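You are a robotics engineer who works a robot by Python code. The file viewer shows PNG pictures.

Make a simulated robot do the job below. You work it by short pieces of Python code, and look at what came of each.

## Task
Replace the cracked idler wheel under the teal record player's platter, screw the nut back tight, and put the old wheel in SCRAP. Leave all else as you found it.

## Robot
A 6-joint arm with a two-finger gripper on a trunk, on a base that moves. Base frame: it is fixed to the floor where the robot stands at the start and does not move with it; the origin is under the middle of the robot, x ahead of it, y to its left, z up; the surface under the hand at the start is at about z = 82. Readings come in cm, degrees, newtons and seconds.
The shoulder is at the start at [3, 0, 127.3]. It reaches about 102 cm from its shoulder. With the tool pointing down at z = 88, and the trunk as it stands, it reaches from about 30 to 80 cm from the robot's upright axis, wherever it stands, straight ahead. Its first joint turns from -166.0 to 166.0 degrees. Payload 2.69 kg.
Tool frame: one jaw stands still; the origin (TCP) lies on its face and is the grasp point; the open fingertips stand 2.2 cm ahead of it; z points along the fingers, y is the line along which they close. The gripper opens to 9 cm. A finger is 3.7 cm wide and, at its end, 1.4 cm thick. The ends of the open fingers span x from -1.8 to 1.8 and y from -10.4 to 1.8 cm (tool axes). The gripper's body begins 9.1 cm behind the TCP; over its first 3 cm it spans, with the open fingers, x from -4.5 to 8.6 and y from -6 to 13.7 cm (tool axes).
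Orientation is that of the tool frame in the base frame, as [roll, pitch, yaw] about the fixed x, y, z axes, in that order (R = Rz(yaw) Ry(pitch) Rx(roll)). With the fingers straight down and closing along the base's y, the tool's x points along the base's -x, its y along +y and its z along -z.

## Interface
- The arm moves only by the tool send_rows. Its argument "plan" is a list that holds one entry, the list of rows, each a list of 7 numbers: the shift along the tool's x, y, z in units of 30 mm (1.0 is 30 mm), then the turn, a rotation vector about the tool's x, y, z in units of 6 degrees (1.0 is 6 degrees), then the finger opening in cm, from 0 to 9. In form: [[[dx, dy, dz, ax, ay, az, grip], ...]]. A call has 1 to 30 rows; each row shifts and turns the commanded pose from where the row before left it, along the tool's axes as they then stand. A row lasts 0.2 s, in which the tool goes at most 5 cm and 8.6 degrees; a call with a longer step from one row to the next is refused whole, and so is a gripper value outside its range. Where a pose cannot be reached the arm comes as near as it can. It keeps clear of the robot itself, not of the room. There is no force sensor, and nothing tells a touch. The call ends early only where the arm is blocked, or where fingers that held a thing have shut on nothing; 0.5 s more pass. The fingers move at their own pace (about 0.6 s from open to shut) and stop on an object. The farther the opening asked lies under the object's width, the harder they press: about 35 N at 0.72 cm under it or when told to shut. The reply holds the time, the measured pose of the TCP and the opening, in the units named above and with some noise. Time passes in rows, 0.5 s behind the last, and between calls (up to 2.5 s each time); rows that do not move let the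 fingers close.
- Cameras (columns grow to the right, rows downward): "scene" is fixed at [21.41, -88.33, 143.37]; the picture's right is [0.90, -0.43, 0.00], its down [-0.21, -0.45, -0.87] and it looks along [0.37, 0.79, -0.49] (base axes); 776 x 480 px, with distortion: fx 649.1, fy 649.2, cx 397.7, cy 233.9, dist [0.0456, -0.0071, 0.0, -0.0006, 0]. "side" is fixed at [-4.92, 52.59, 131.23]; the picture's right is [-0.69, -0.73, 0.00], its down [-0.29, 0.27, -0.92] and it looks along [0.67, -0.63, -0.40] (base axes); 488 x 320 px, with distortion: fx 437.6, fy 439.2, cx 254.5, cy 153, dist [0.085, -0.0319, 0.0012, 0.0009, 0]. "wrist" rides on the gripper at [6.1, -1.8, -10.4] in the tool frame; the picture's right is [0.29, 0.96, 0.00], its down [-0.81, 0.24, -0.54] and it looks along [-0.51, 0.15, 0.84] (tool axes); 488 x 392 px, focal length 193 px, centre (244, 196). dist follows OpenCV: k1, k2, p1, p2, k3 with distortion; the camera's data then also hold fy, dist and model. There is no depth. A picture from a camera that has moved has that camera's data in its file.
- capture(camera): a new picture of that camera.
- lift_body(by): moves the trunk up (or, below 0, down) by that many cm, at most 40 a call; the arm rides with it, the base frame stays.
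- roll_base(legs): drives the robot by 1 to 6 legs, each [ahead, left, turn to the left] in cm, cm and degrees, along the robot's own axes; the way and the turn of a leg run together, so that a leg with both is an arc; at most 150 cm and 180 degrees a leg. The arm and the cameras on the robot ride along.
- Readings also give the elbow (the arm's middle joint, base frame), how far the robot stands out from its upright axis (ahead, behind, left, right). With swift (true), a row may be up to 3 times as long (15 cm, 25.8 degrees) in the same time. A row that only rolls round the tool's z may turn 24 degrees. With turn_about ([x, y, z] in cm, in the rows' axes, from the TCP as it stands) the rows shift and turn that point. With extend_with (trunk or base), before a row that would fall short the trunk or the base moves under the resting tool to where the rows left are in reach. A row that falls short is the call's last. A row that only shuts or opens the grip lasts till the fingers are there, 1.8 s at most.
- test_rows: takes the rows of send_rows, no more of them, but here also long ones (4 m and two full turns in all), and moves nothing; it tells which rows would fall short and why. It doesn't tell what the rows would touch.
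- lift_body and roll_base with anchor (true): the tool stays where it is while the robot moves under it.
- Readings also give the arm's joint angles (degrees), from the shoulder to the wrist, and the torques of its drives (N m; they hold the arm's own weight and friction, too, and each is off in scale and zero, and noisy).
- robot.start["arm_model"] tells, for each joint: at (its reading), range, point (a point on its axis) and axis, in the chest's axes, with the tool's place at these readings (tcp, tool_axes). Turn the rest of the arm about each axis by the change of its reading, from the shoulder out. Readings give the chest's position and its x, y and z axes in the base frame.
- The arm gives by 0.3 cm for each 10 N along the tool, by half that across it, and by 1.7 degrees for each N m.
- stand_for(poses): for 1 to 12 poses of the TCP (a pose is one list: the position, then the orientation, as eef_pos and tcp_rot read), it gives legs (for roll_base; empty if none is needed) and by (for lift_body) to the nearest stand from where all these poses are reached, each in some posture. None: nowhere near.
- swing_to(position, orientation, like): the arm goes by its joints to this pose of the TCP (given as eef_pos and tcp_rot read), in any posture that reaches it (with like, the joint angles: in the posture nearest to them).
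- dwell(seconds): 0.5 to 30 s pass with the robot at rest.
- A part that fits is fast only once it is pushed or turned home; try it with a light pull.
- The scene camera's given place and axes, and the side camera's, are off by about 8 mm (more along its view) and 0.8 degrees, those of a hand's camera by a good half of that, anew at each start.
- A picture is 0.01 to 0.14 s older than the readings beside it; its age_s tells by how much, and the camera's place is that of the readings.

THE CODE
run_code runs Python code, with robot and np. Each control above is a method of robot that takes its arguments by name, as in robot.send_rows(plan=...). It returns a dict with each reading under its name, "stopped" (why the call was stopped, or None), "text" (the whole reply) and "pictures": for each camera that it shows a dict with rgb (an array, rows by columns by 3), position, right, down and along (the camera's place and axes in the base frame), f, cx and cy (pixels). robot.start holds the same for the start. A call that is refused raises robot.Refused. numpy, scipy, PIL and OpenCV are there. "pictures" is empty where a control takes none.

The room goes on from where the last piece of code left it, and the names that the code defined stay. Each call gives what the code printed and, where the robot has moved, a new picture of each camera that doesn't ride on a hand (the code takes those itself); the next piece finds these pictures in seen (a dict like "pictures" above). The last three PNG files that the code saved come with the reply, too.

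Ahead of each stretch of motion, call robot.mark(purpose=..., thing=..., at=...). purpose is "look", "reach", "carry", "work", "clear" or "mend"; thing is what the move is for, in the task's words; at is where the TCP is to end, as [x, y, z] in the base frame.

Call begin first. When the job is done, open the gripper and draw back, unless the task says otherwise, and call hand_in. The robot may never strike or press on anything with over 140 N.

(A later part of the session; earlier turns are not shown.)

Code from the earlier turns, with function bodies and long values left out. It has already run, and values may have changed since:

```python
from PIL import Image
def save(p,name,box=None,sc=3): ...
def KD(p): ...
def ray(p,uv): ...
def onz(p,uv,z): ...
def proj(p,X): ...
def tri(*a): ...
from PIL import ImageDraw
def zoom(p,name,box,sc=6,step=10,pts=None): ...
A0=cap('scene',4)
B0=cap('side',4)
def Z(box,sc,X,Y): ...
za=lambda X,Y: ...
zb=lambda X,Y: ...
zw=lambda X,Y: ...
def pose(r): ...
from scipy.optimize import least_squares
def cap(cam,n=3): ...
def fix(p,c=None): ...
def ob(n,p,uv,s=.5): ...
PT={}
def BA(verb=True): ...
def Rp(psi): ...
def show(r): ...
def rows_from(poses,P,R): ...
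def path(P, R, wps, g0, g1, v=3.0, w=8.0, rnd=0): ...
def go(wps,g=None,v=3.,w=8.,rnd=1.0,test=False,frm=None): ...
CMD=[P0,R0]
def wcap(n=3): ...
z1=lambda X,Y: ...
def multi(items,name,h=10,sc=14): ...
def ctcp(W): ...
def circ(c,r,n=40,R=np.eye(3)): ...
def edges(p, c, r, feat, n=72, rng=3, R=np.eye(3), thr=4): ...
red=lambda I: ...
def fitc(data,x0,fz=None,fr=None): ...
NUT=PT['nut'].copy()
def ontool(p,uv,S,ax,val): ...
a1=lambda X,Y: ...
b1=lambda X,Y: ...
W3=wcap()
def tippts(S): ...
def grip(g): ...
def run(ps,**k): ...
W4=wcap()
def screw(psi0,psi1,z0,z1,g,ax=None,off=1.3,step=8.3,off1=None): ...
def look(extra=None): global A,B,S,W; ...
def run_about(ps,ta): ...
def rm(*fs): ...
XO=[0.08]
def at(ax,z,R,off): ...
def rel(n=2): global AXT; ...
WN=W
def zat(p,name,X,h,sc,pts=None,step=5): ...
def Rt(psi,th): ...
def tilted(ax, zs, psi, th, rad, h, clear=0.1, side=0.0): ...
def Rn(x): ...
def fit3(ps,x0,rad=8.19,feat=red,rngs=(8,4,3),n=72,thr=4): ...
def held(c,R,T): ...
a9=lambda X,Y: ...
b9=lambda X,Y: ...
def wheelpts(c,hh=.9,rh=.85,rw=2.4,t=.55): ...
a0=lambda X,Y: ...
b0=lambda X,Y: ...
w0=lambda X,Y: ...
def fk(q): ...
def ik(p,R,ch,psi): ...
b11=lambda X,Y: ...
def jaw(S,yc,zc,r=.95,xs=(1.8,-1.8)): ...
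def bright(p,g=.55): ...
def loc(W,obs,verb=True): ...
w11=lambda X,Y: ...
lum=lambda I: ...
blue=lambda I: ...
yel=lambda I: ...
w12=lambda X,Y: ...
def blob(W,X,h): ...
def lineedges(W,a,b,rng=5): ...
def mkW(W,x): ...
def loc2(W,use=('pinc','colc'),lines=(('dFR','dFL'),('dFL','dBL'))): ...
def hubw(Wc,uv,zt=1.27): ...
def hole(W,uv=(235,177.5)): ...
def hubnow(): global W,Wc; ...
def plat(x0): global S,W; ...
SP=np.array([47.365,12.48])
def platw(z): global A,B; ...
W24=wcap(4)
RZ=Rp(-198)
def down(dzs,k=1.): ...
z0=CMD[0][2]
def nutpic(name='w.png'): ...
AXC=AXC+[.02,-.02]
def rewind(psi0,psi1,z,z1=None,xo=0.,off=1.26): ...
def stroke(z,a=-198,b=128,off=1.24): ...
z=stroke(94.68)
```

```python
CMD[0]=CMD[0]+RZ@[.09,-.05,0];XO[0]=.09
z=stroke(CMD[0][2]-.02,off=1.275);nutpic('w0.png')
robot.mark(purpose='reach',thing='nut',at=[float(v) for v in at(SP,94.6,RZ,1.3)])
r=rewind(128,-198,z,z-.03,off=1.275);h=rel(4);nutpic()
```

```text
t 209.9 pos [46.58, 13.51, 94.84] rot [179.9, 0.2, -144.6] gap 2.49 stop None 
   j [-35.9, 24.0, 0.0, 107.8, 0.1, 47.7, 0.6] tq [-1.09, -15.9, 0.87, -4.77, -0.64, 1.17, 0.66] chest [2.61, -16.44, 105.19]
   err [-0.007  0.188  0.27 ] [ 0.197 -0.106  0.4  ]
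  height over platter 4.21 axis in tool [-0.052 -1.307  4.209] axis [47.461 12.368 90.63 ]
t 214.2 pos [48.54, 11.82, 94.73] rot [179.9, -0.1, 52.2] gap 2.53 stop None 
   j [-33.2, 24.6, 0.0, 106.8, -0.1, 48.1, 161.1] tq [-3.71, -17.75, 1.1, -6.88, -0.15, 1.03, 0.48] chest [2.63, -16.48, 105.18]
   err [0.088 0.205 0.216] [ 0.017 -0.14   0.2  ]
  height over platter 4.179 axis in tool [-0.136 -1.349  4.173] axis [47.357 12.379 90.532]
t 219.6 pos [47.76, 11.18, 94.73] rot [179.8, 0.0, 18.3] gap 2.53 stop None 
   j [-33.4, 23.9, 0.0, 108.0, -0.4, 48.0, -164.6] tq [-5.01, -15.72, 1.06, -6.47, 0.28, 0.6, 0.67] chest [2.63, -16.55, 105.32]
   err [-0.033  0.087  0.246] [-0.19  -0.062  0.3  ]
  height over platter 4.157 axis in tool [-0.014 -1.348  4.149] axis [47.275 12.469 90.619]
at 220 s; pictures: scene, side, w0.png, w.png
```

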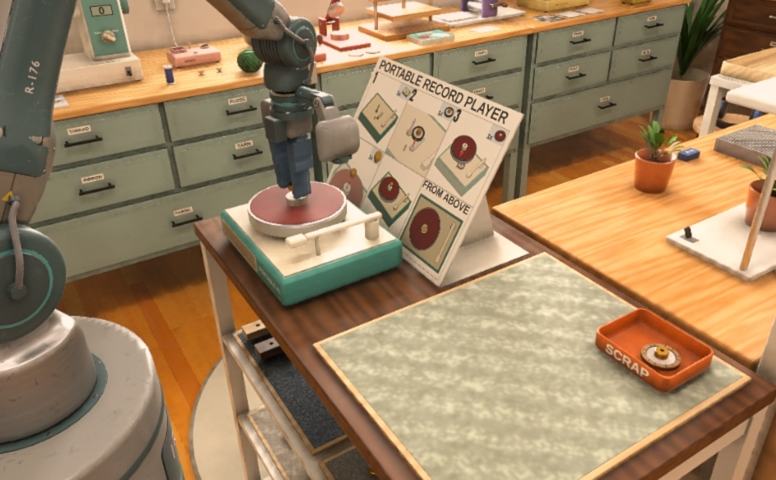

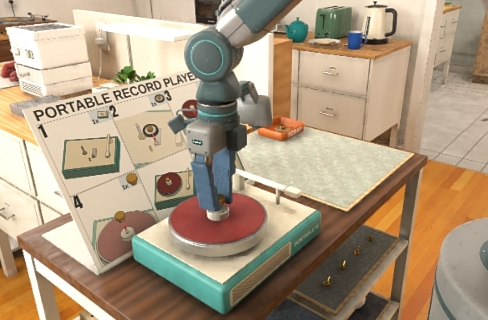

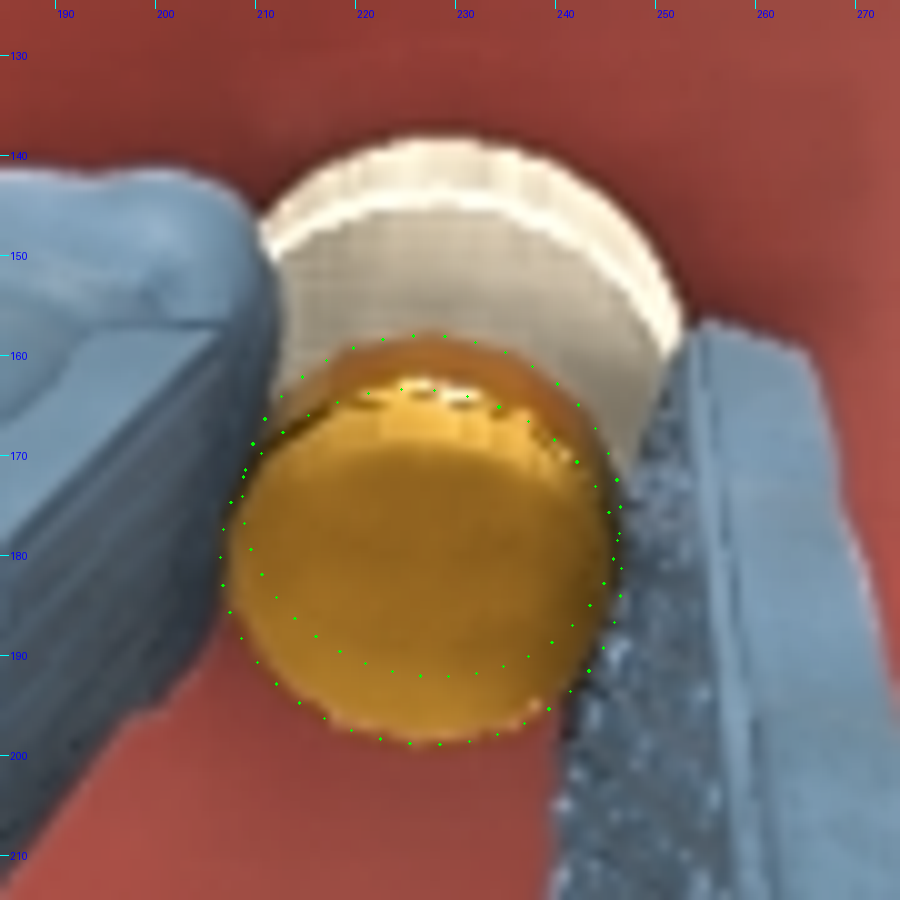

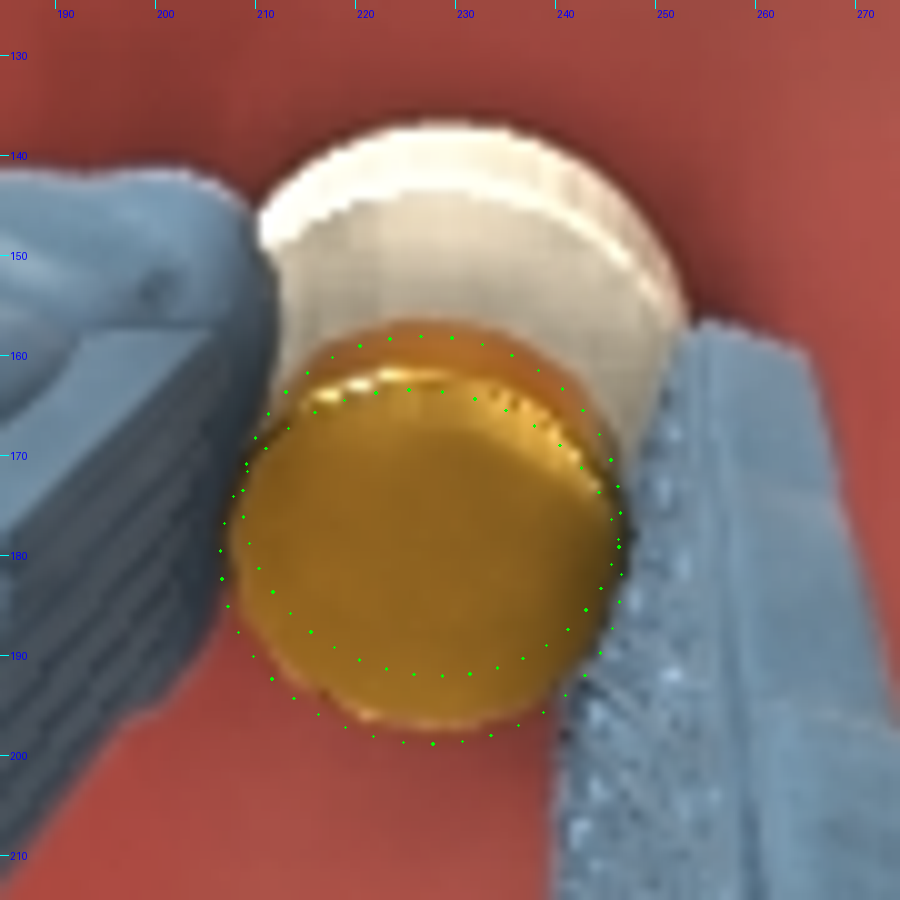

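```python
XO[0]=-.02;z=CMD[0][2]-.05;k=.125/360;psi=-198
robot.mark(purpose='work',thing='nut',at=[float(v) for v in at(SP,94.55,Rp(128),1.3)])
for nxt in(6,128):
    r=run(screw(psi,nxt,z,z-k*(nxt-psi),1.6,off=1.29));z-=k*(nxt-psi);psi=nxt;rel()
    if r['joint torques'][6]>.95:break
nutpic();A=cap('scene',4);B=cap('side',4)
zoom(A,'a.png',(275,172,320,212),20,5,proj(fix(A),circ(NUT,1.35)))
```

```text
t 225.0 pos [47.65, 13.72, 94.6] rot [179.9, 0.2, 174.2] gap 2.44 stop None 
   j [-35.6, 25.1, 0.0, 106.1, -0.1, 48.4, 41.5] tq [-2.69, -16.08, 1.16, -6.15, -0.37, 1.59, 0.48] chest [2.64, -16.47, 105.22]
   err [0.104 0.11  0.237] [ 0.079 -0.209  0.2  ]
  height over platter 4.113 axis in tool [ 0.066 -1.322  4.108] axis [47.54  12.405 90.523]
t 228.3 pos [48.45, 11.51, 94.67] rot [179.9, -0.4, 52.0] gap 2.52 stop None 
   j [-33.2, 24.4, 0.0, 107.3, 0.0, 47.6, 161.2] tq [-3.26, -18.94, -0.24, -6.63, -0.11, 1.46, 0.44] chest [2.65, -16.5, 105.21]
   err [ 0.054 -0.009  0.35 ] [ 0.254 -0.325 -0.   ]
  height over platter 4.071 axis in tool [-0.02  -1.351  4.066] axis [47.391 12.454 90.506]
at 228 s; pictures: scene, side, w.png, a.png
```

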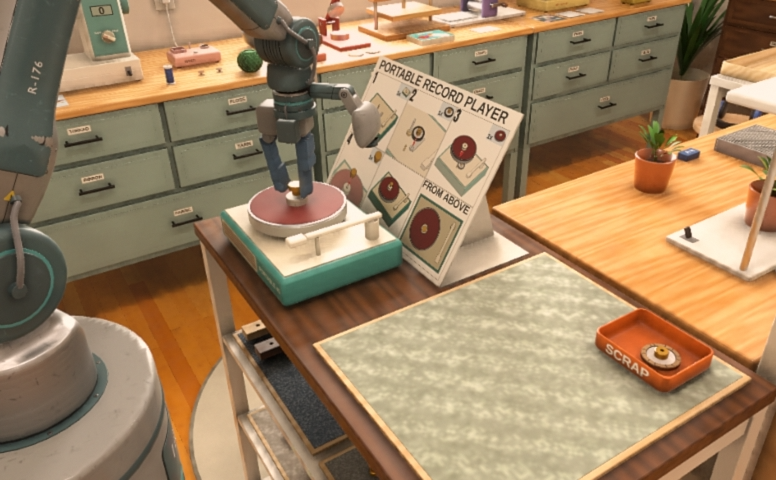

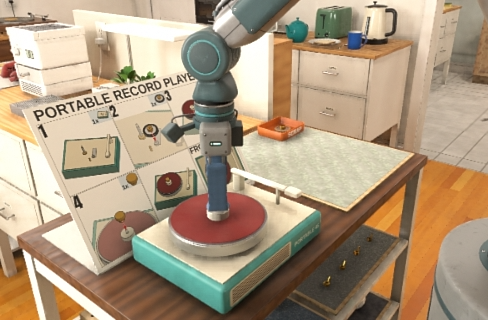

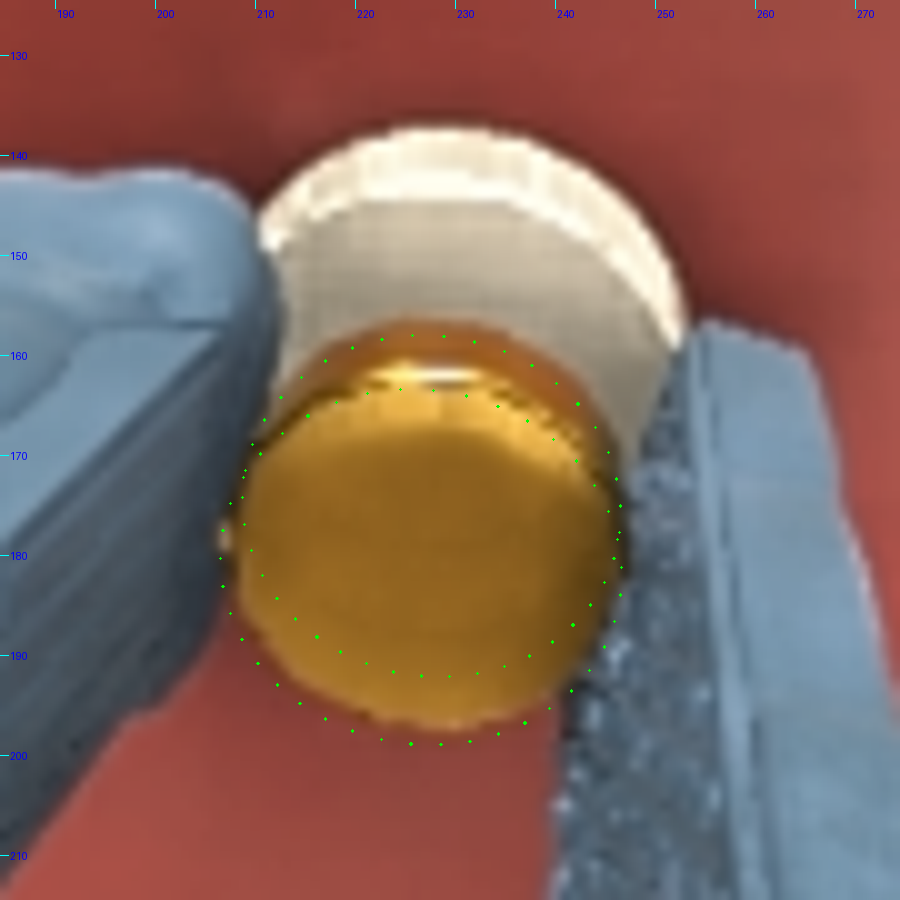

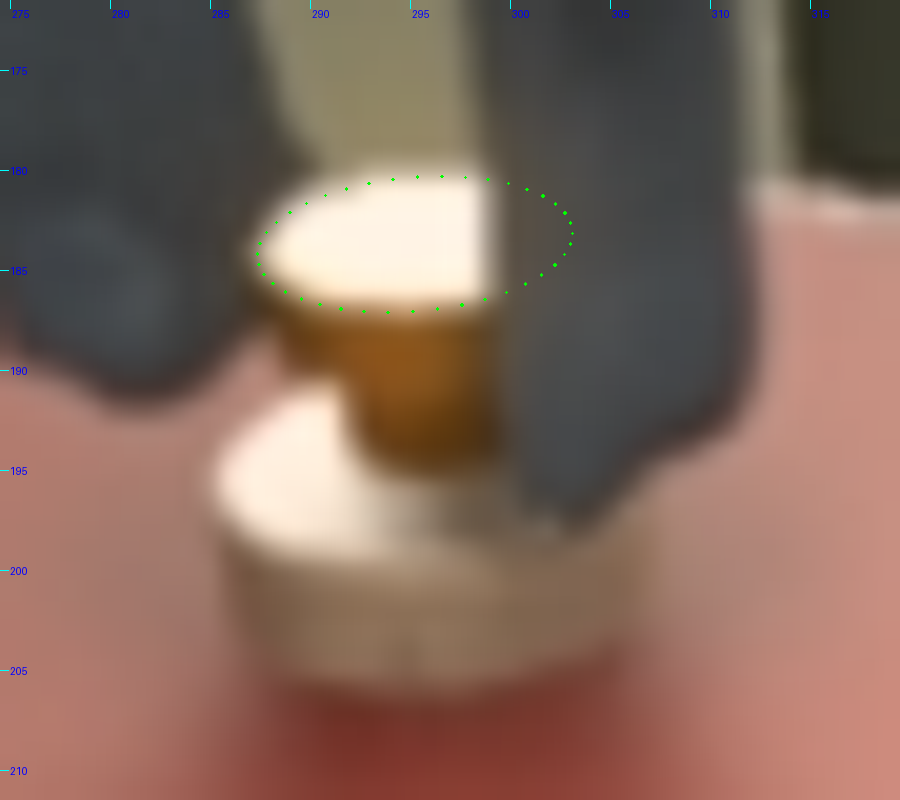

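```python
robot.mark(purpose='reach',thing='nut',at=[float(v) for v in at(SP,94.45,RZ,1.3)])
r=rewind(128,-198,z,z-.1,off=1.29);h=rel(4);nutpic('w0.png')
xo=-(AXT[0]+.04);CMD[0]=CMD[0]+RZ@[xo,0,0];XO[0]=xo
z=CMD[0][2]-.03;psi=-198
robot.mark(purpose='work',thing='nut',at=[float(v) for v in at(SP,94.4,Rp(-50),1.3)])
for nxt in(-140,-90,-48,-6):
    r=run(screw(psi,nxt,z,z-k*(nxt-psi),1.6,off=1.29));z-=k*(nxt-psi);psi=nxt;rel()
    if r['joint torques'][6]>.85 or r['stopped']:break
nutpic();A=cap('scene',4);B=cap('side',4)
zoom(B,'b.png',(125,160,325,290),6,10,proj(fix(B),np.vstack([circ(NUT,1.3),[PT[n] for n in('dFL','dFR','dBL','dBR')]])))
```

```text
t 233.9 pos [47.76, 11.09, 94.73] rot [179.9, 0.1, 18.4] gap 2.46 stop None 
   j [-33.3, 23.8, 0.0, 108.3, -0.1, 47.9, -165.0] tq [-3.31, -16.19, 2.32, -6.33, -0.15, 0.44, 0.64] chest [2.54, -16.53, 105.3]
   err [-0.033 -0.003  0.51 ] [-0.126  0.064  0.4  ]
  height over platter 4.149 axis in tool [ 0.146 -1.332  4.145] axis [47.326 12.47  90.676]
t 235.7 pos [46.5, 11.69, 94.78] rot [179.9, 0.0, -39.7] gap 2.46 stop None 
   j [-34.3, 23.0, 0.0, 109.6, 0.0, 47.4, -106.0] tq [0.68, -14.04, 2.25, -5.94, -0.98, 0.65, 0.66] chest [2.54, -16.38, 105.25]
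   err [0.08  0.229 0.61 ] [-0.077  0.064  0.3  ]
  height over platter 4.1 axis in tool [ 0.135 -1.3    4.097] axis [47.349 12.316 90.574]
t 237.5 pos [46.19, 12.77, 94.78] rot [179.8, 0.1, -89.6] gap 2.46 stop None 
   j [-35.4, 23.4, 0.0, 109.0, 0.3, 47.6, -55.1] tq [0.37, -14.75, 0.75, -5.16, -1.25, 1.09, 0.65] chest [2.55, -16.36, 105.25]
   err [0.088 0.255 0.627] [0.099 0.2   0.4  ]
  height over platter 4.126 axis in tool [ 0.197 -1.282  4.121] axis [47.429 12.573 90.553]
t 239.0 pos [46.55, 13.45, 94.52] rot [179.8, -0.2, -131.4] gap 2.46 stop None 
   j [-35.9, 24.5, 0.0, 107.3, 0.0, 48.4, -12.6] tq [-1.32, -15.26, 2.08, -5.99, -0.84, 0.13, 0.6] chest [2.51, -16.43, 105.25]
   err [-0.008  0.119  0.382] [-0.016  0.282  0.6  ]
  height over platter 4.115 axis in tool [ 0.113 -1.292  4.112] axis [47.483 12.28  90.548]
t 240.6 pos [47.63, 13.66, 94.78] rot [179.9, 0.0, -173.3] gap 2.46 stop None 
   j [-35.5, 25.4, 0.0, 105.7, 0.2, 48.7, 28.9] tq [-1.98, -15.71, 0.91, -5.95, -0.18, 0.52, 0.79] chest [2.57, -16.42, 105.25]
   err [0.188 0.028 0.656] [0.099 0.011 0.7  ]
  height over platter 4.105 axis in tool [ 0.285 -1.325  4.101] axis [47.418 12.42  90.588]
at 241 s; pictures: scene, side, w0.png, w.png, b.png
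```

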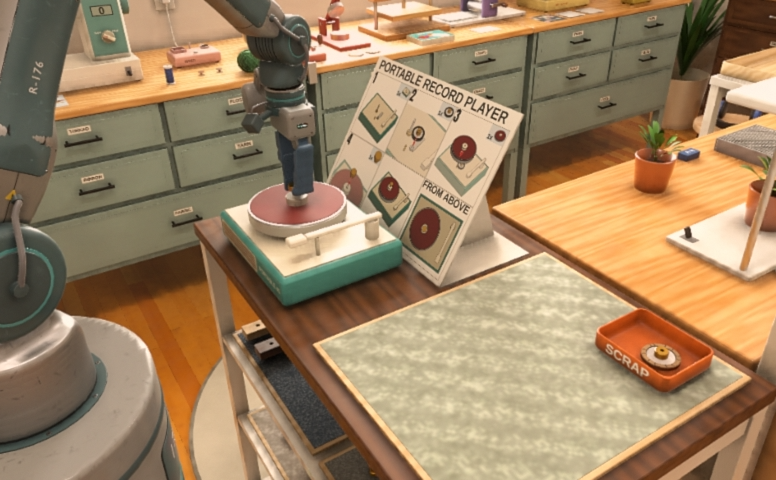

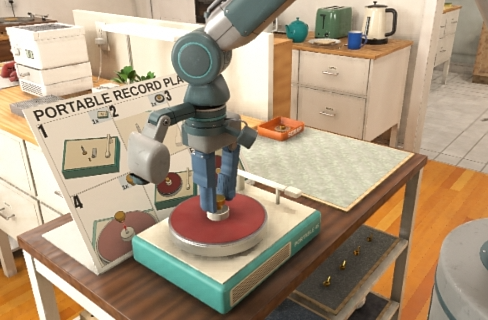

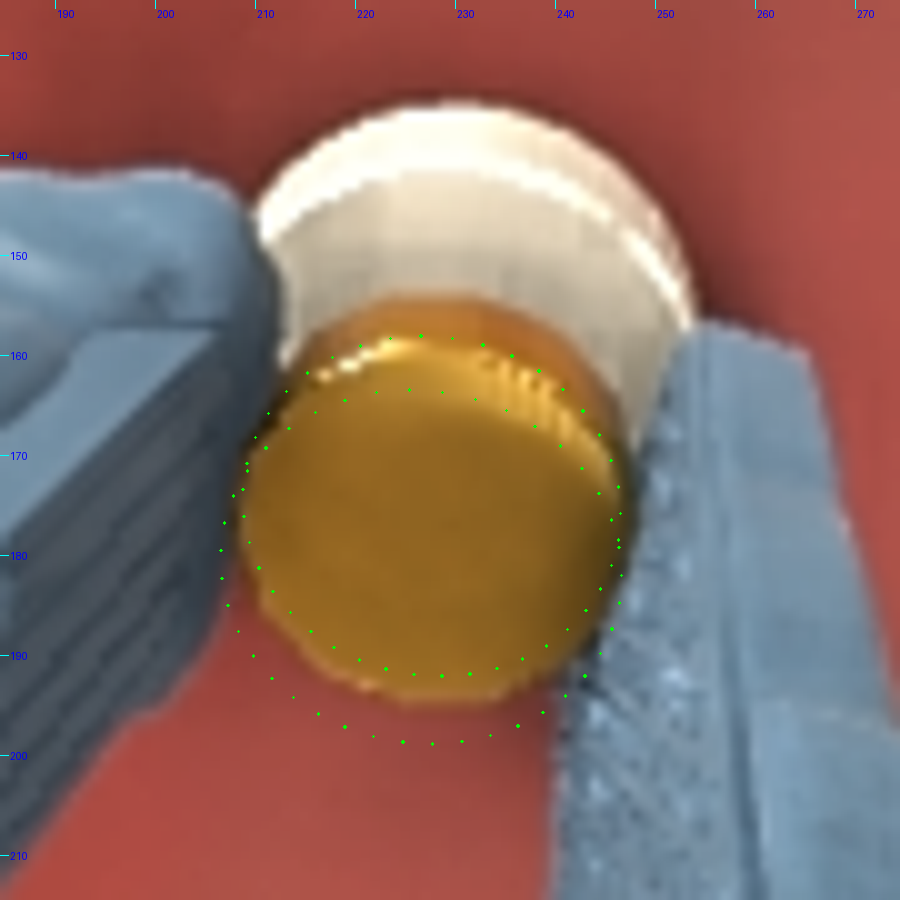

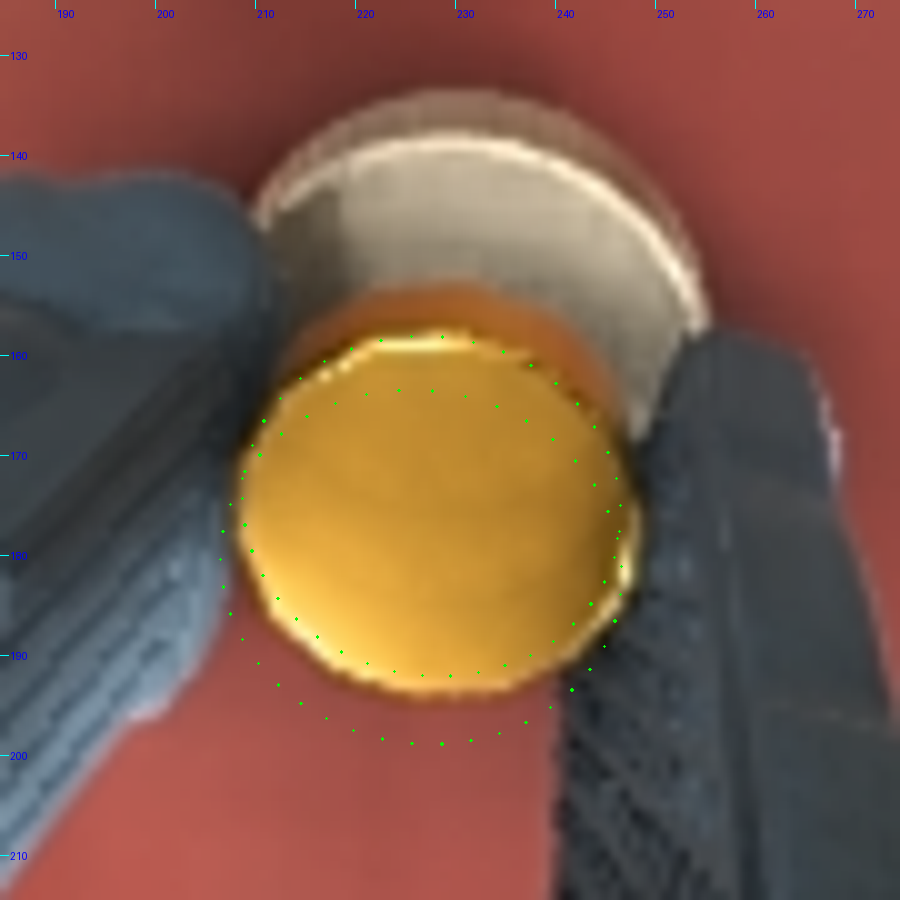

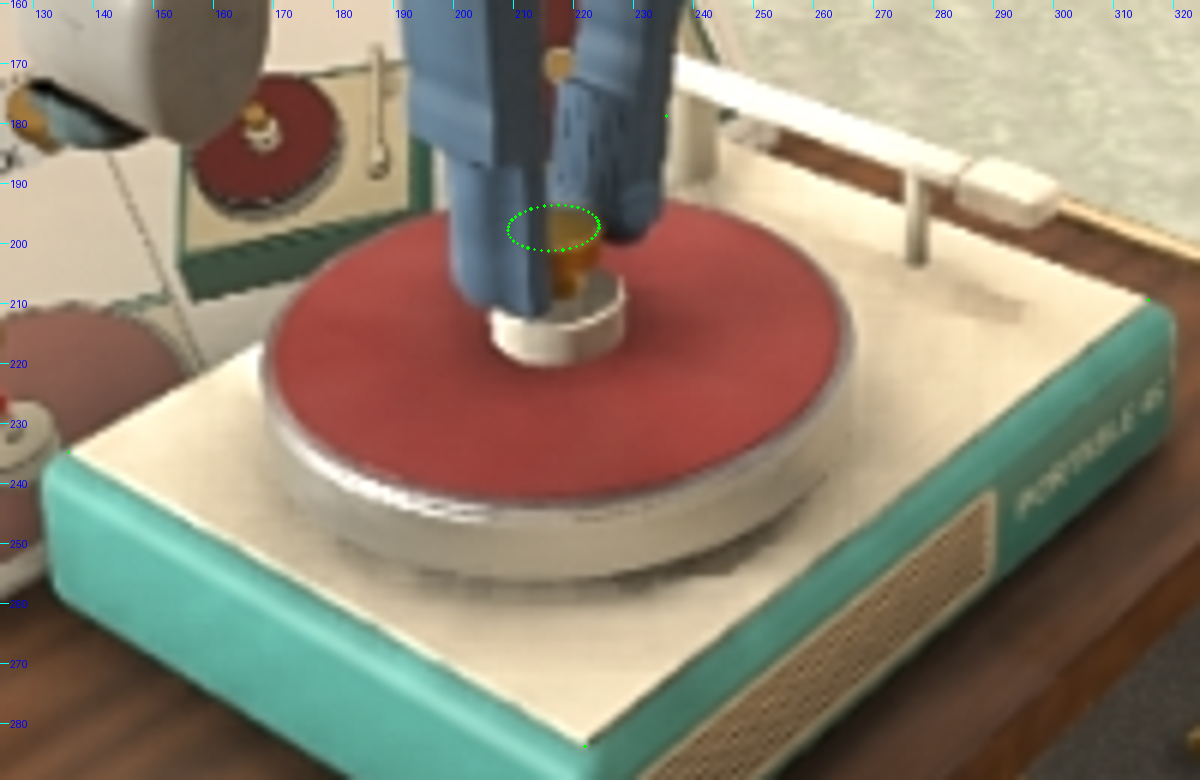

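```python
gold=lambda I:I[...,1]/(I[...,0]+1)*200
def facets(W,zt,c0,Ns=range(6,26),verb=True):
    S=ctcp(W);c=np.array([c0[0],c0[1],zt])
    for it in range(2):
        U=edges(W,S[0]+S[1]@c,1.32,gold,n=360,rng=2.5,thr=6,R=S[1]);T=np.array([ontool(W,u,S,2,zt) for u in U])
        a=np.degrees(np.arctan2(T[:,1]-c[1],T[:,0]-c[0]))%360;m=(a>130)&(a<250);T=T[m]
        s=least_squares(lambda x:np.hypot(T[:,0]-x[0],T[:,1]-x[1])-1.33,c[:2],loss='cauchy',f_scale=.03);c[:2]=s.x
    a=np.arctan2(T[:,1]-c[1],T[:,0]-c[0])%(2*np.pi);rr=np.clip(s.fun,-.06,.06)
    F={N:(rr*np.exp(1j*N*a)).mean()*2 for N in Ns}
    if verb:print(c,{N:round(abs(f)*1000) for N,f in F.items()})
    return a,rr,F
Wn=wcap(8)
import matplotlib;matplotlib.use('Agg')
```

```text
Traceback (most recent call last):
  File "code76", line 14, in <module>
    import matplotlib;matplotlib.use('Agg')
    ^^^^^^^^^^^^^^^^^
ModuleNotFoundError: No module named 'matplotlib'
at 241 s; pictures: none, as the robot has not moved
```

```python
def plotf(items,name):
    im=Image.new('RGB',(1100,160*len(items)),'white');d=ImageDraw.Draw(im)
    for i,(a,rr,F) in enumerate(items):
        for g in range(130,251,10):d.line([(g-125)*8,i*160,(g-125)*8,i*160+150],fill='#ddd');d.text(((g-125)*8,i*160),str(g),fill='blue')
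        for x,y in zip(np.degrees(a),rr):d.ellipse([(x-125)*8-2,i*160+80-y*1200-2,(x-125)*8+2,i*160+80-y*1200+2],fill='black')
    im.save(name)
plotf([facets(W3,.45,(0,-1.45)),facets(W4,.35,(0,-1.33)),facets(WN,.35,(-.07,-1.33)),facets(W24,.5,(-.14,-1.33)),facets(Wn,.75,(.25,-1.33))],'f.png')
```

```text
[ 0.052 -1.372  0.45 ] {6: 4, 7: 6, 8: 5, 9: 3, 10: 5, 11: 6, 12: 5, 13: 6, 14: 9, 15: 9, 16: 7, 17: 5, 18: 3, 19: 2, 20: 2, 21: 1, 22: 1, 23: 2, 24: 0, 25: 4}
[-0.003 -1.275  0.35 ] {6: 9, 7: 6, 8: 10, 9: 13, 10: 12, 11: 5, 12: 7, 13: 14, 14: 14, 15: 9, 16: 7, 17: 9, 18: 6, 19: 3, 20: 8, 21: 10, 22: 9, 23: 7, 24: 5, 25: 0}
[-0.099 -1.312  0.35 ] {6: 8, 7: 2, 8: 5, 9: 8, 10: 7, 11: 1, 12: 6, 13: 11, 14: 11, 15: 7, 16: 2, 17: 2, 18: 2, 19: 1, 20: 3, 21: 3, 22: 2, 23: 0, 24: 1, 25: 2}
[-0.169 -1.308  0.5  ] {6: 19, 7: 28, 8: 24, 9: 15, 10: 14, 11: 16, 12: 11, 13: 7, 14: 8, 15: 4, 16: 4, 17: 10, 18: 12, 19: 12, 20: 13, 21: 13, 22: 10, 23: 6, 24: 5, 25: 8}
[ 0.211 -1.311  0.75 ] {6: 12, 7: 7, 8: 3, 9: 9, 10: 10, 11: 6, 12: 7, 13: 13, 14: 14, 15: 9, 16: 2, 17: 4, 18: 4, 19: 0, 20: 3, 21: 3, 22: 0, 23: 3, 24: 4, 25: 3}
at 241 s; pictures: f.png
```

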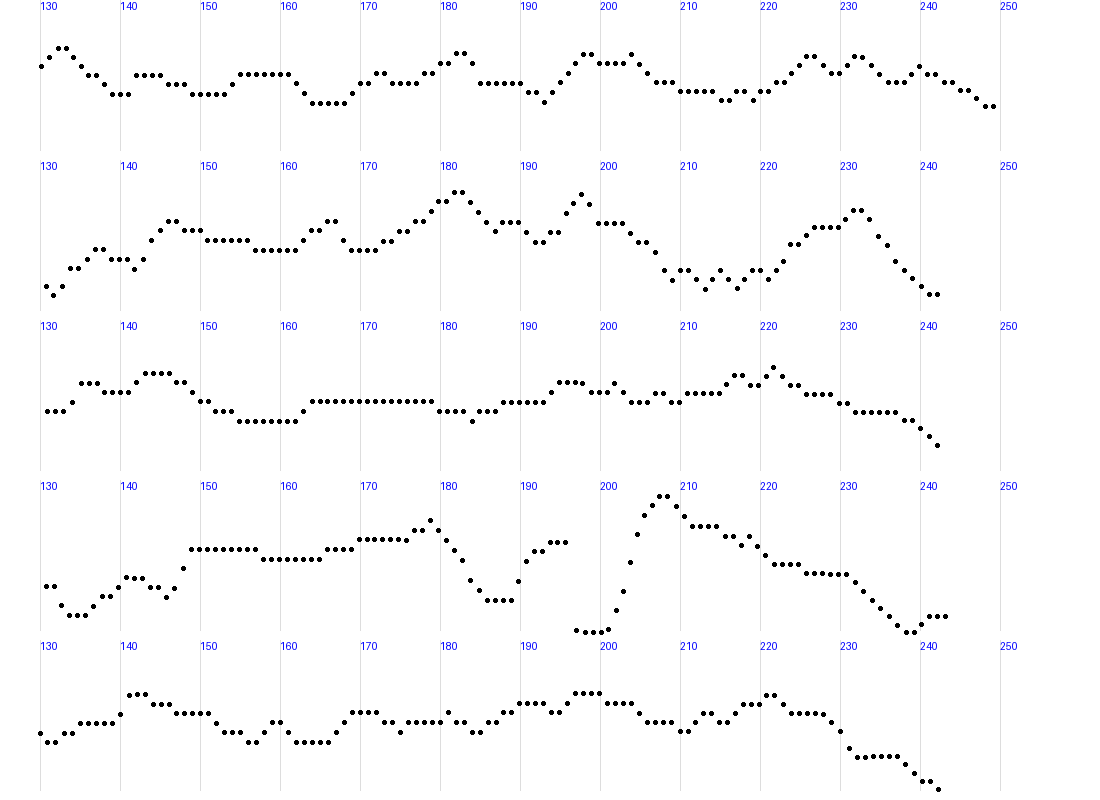

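```python
R5=Rp(psi);p=CMD[0].copy()
robot.mark(purpose='reach',thing='nut',at=[float(v) for v in at(SP,94.35,R5,1.3)])
q=p+R5@[.17,.12,.24]
r=run([(p,R5,3.1),(q,R5,3.1)]);h=rel(4)
q=CMD[0]+R5@[np.clip(AXT[0]-.03,-.15,.15),AXT[1]+1.33,h-3.82];print(q-CMD[0])
r=run([(q,R5,3.1),(q,R5,0.)]);h=rel(4)
Wa=nutpic('w0.png');fa_=facets(Wa,h-3.41,AXT[:2])
```

```text
t 241.6 pos [47.58, 13.82, 94.42] rot [179.9, -0.2, -173.5] gap 3.06 stop None 
   j [-35.7, 25.6, 0.0, 105.9, 0.2, 48.4, 29.1] tq [-3.94, -16.88, 1.57, -5.82, -0.19, 0.47, 0.56] chest [2.59, -16.43, 105.25]
   err [0.32  0.087 0.536] [0.078 0.21  0.5  ]
  height over platter 3.784 axis in tool [ 0.139 -1.396  3.779] axis [47.379 12.379 90.621]
[-0.101 -0.077  0.036]
t 242.5 pos [47.21, 13.77, 94.4] rot [179.7, -0.1, -173.4] gap 2.51 stop None 
   j [-35.7, 25.3, 0.0, 106.4, 0.5, 48.2, 28.9] tq [-5.82, -14.19, 1.1, -6.43, 0.31, 0.58, 0.52] chest [2.59, -16.57, 105.18]
   err [0.051 0.114 0.48 ] [0.287 0.132 0.6  ]
  height over platter 3.821 axis in tool [-0.079 -1.34   3.812] axis [47.425 12.434 90.642]
[-0.125 -1.309  0.411] {6: 14, 7: 12, 8: 9, 9: 7, 10: 8, 11: 7, 12: 7, 13: 11, 14: 13, 15: 10, 16: 5, 17: 3, 18: 4, 19: 1, 20: 2, 21: 4, 22: 3, 23: 1, 24: 1, 25: 1}
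at 243 s; pictures: scene, side, w0.png
```

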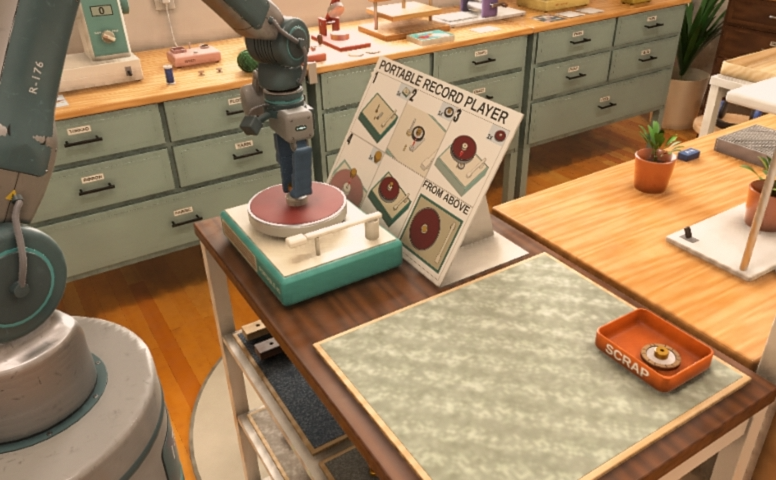

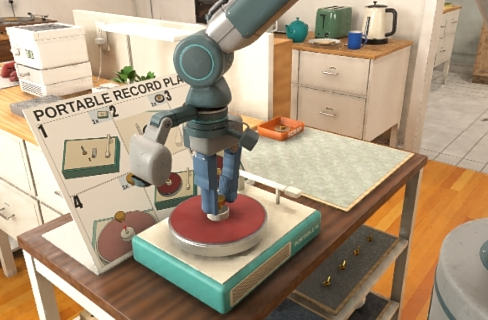

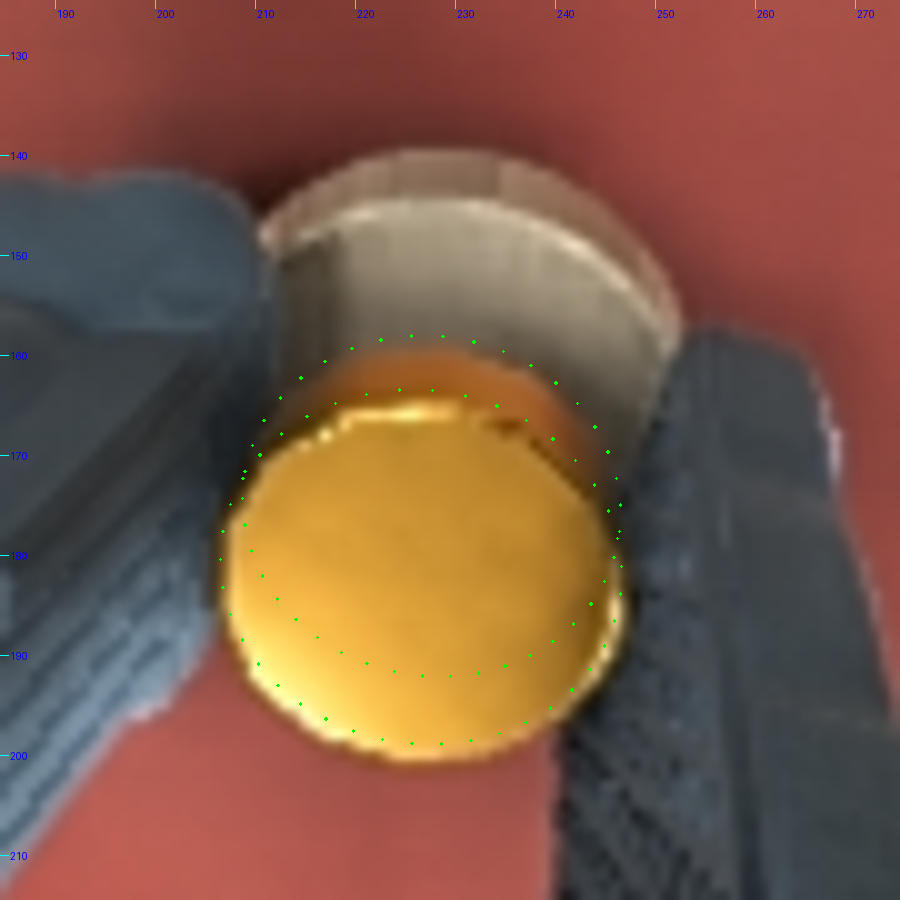

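```python
XO[0]=.1;AXC=(CMD[0]-R5@[XO[0],1.31,0])[:2];z=CMD[0][2]
ph=lambda f:round(np.degrees(np.angle(f[2][14]))/14,1)
print('phase',ph(facets(Wn,.75,(.25,-1.33),verb=False)),ph(fa_))
robot.mark(purpose='work',thing='nut',at=[float(v) for v in at(SP,94.35,Rp(33),1.3)])
FF=[fa_]
for nxt in(3,12,33):
    r=run(screw(psi,nxt,z,z,0.,off=1.28,step=5.5));psi=nxt;h=rel();Wb=nutpic('w%d.png'%len(FF));FF.append(facets(Wb,h-3.41,AXT[:2]));print('phase',ph(FF[-1]))
    if r['joint torques'][6]>1.1:break
plotf(FF,'f.png')
```

```text
phase -8.1 -7.9
t 243.2 pos [47.54, 13.7, 94.34] rot [-179.8, 0.1, 178.4] gap 2.51 stop None 
   j [-35.8, 25.5, 0.0, 106.0, -0.3, 48.3, 37.6] tq [-7.1, -17.85, 1.89, -6.9, 1.28, 0.68, 0.82] chest [2.64, -16.59, 105.17]
   err [0.177 0.053 0.42 ] [-0.204 -0.092  1.4  ]
  height over platter 3.812 axis in tool [ 0.058 -1.325  3.813] axis [47.391 12.191 90.588]
[ 0.01  -1.304  0.402] {6: 5, 7: 5, 8: 6, 9: 5, 10: 5, 11: 5, 12: 6, 13: 8, 14: 9, 15: 7, 16: 4, 17: 3, 18: 3, 19: 3, 20: 4, 21: 4, 22: 3, 23: 3, 24: 3, 25: 3}
phase 11.9
t 244.0 pos [47.63, 13.87, 94.26] rot [-179.7, 0.0, 168.7] gap 2.51 stop None 
   j [-35.7, 25.8, 0.0, 105.6, -0.2, 48.7, 47.2] tq [-4.74, -17.14, 0.72, -6.95, 0.6, 0.0, 0.89] chest [2.59, -16.57, 105.18]
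   err [0.066 0.233 0.34 ] [-0.294  0.061  0.7  ]
  height over platter 3.821 axis in tool [-0.055 -1.326  3.825] axis [47.442 12.327 90.542]
[-0.094 -1.305  0.411] {6: 3, 7: 2, 8: 2, 9: 5, 10: 9, 11: 8, 12: 3, 13: 5, 14: 10, 15: 12, 16: 11, 17: 9, 18: 7, 19: 6, 20: 4, 21: 4, 22: 3, 23: 2, 24: 2, 25: 2}
phase -1.9
t 245.1 pos [48.12, 13.56, 94.38] rot [179.8, -0.2, 147.9] gap 2.51 stop None 
   j [-35.0, 25.9, 0.0, 105.3, 0.3, 48.5, 67.2] tq [-4.25, -16.53, 1.13, -6.42, 0.24, 0.15, 0.88] chest [2.57, -16.57, 105.18]
   err [0.111 0.068 0.46 ] [0.276 0.061 0.9  ]
  height over platter 3.842 axis in tool [-0.052 -1.358  3.837] axis [47.38  12.26  90.663]
[-0.053 -1.279  0.432] {6: 8, 7: 6, 8: 4, 9: 4, 10: 4, 11: 2, 12: 1, 13: 5, 14: 8, 15: 9, 16: 7, 17: 3, 18: 1, 19: 4, 20: 5, 21: 4, 22: 4, 23: 6, 24: 6, 25: 4}
phase 1.2
at 245 s; pictures: scene, side, w2.png, w3.png, f.png
```

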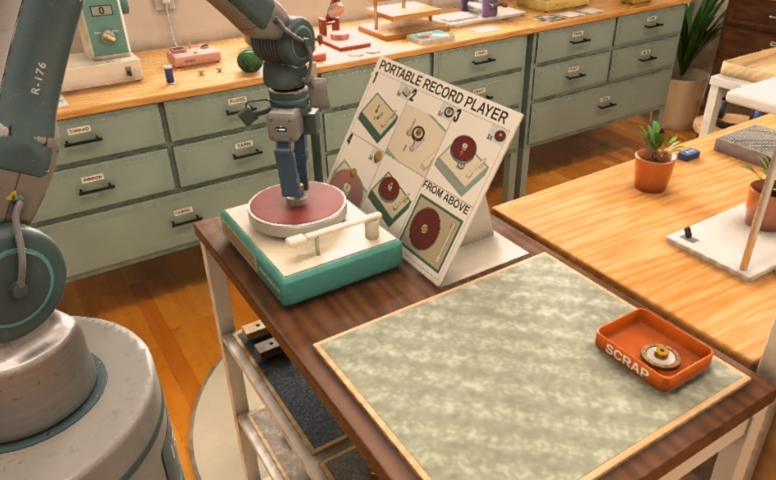

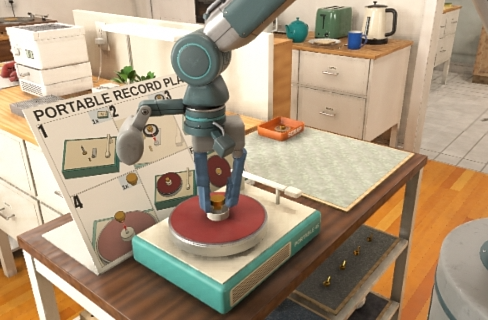

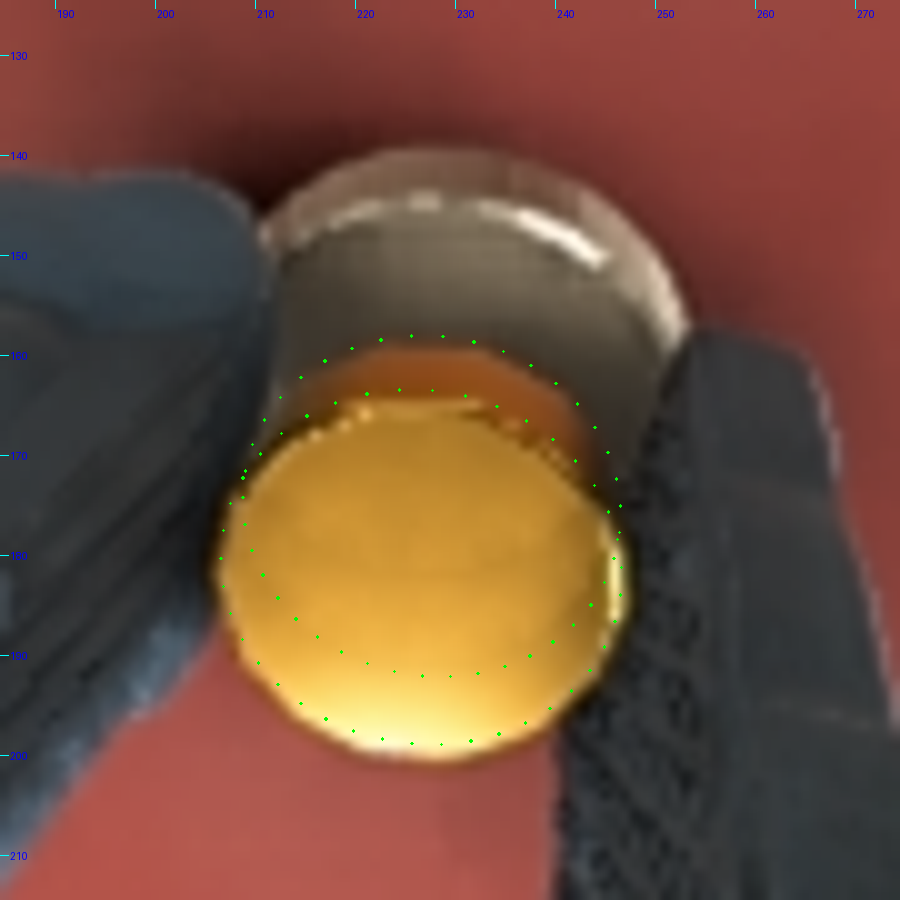

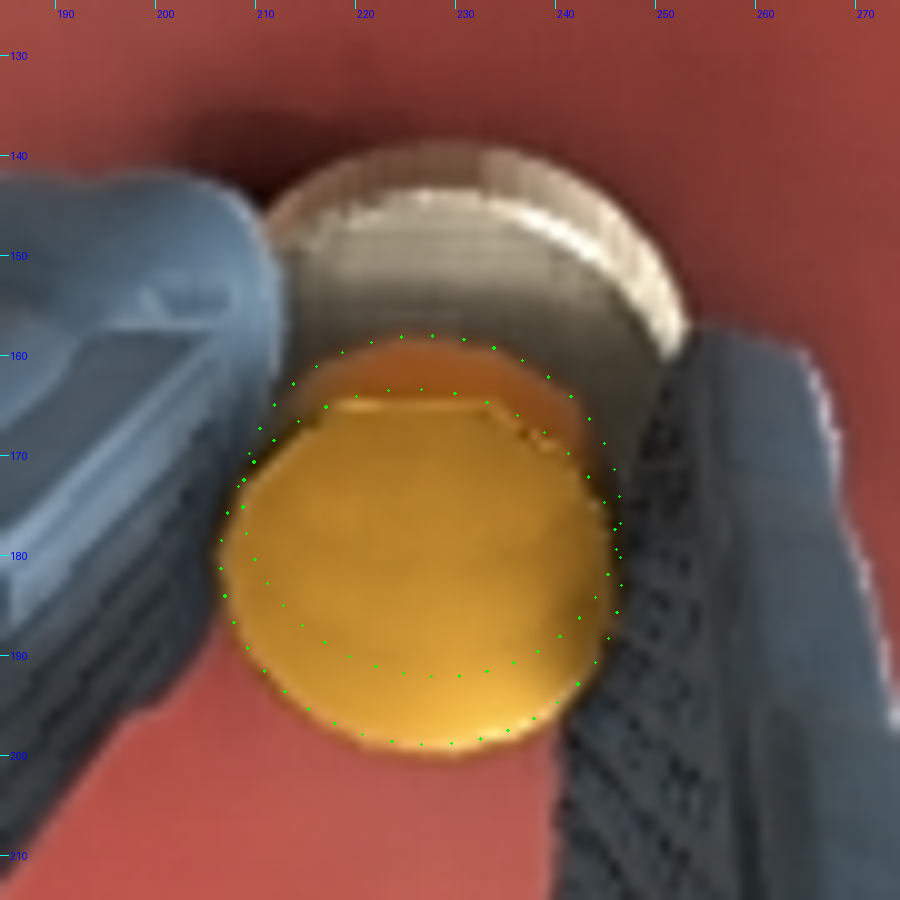

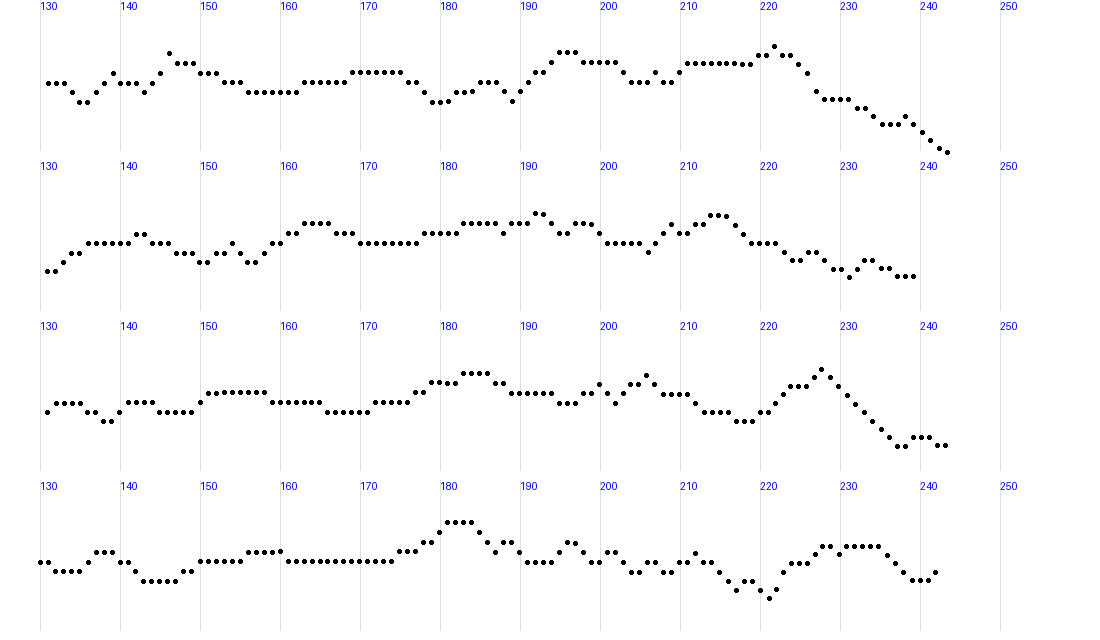

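```python
R5=CMD[1].copy();p=CMD[0].copy();yv=R5[:,1]
end=np.array([44,2,110.])
robot.mark(purpose='clear',thing='nut',at=[float(v) for v in end])
ps=[(p,R5,4.0),(p+yv*.4+[0,0,.4],R5,4.5),(p+yv*.5+[0,0,2],R5,6)]
ps+=path(ps[-1][0],R5,[(p+yv*.5+[0,0,7],R5),(end,R5)],6,9,3,8,1)
r=run(ps)
A=cap('scene',6);B=cap('side',6);fit3([A,B],[*SP,90.5,0,0]);fit3([A0,B0],[*SP,90.5,0,0])
def pair(p0,p1,box,sc,name):
    zoom(p0,'/tmp/l.jpg',box,sc,10);zoom(p1,'/tmp/r.jpg',box,sc,10);l,rr=Image.open('/tmp/l.jpg'),Image.open('/tmp/r.jpg');o=Image.new('RGB',(l.width*2,l.height));o.paste(l,(0,0));o.paste(rr,(l.width,0));o.save(name)
pair(A0,A,(275,172,320,212),16,'a.png');pair(B0,B,(195,187,240,227),16,'b.png');pair(A0,A,(585,295,735,405),5,'c.png')
```

```text
t 248.0 pos [43.97, 1.97, 110.45] rot [-180.0, -0.2, 147.4] gap 8.95 stop None 
   j [-25.5, 4.0, 0.0, 109.2, 0.3, 66.8, 58.1] tq [-4.07, -10.05, 0.66, -7.86, -0.17, 0.47, 0.44] chest [2.53, -16.6, 105.23]
   err [-0.03 -0.03  0.45] [0.108 0.168 0.4  ]
  fit3 ['scene', 'side'] [47.324 12.455 90.514 -0.547  0.33 ] n 141 mad px 0.16
  fit3 ['scene', 'side'] [47.36  12.456 90.518 -0.478  0.267] n 141 mad px 0.14
at 248 s; pictures: scene, side, a.png, b.png, c.png
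```

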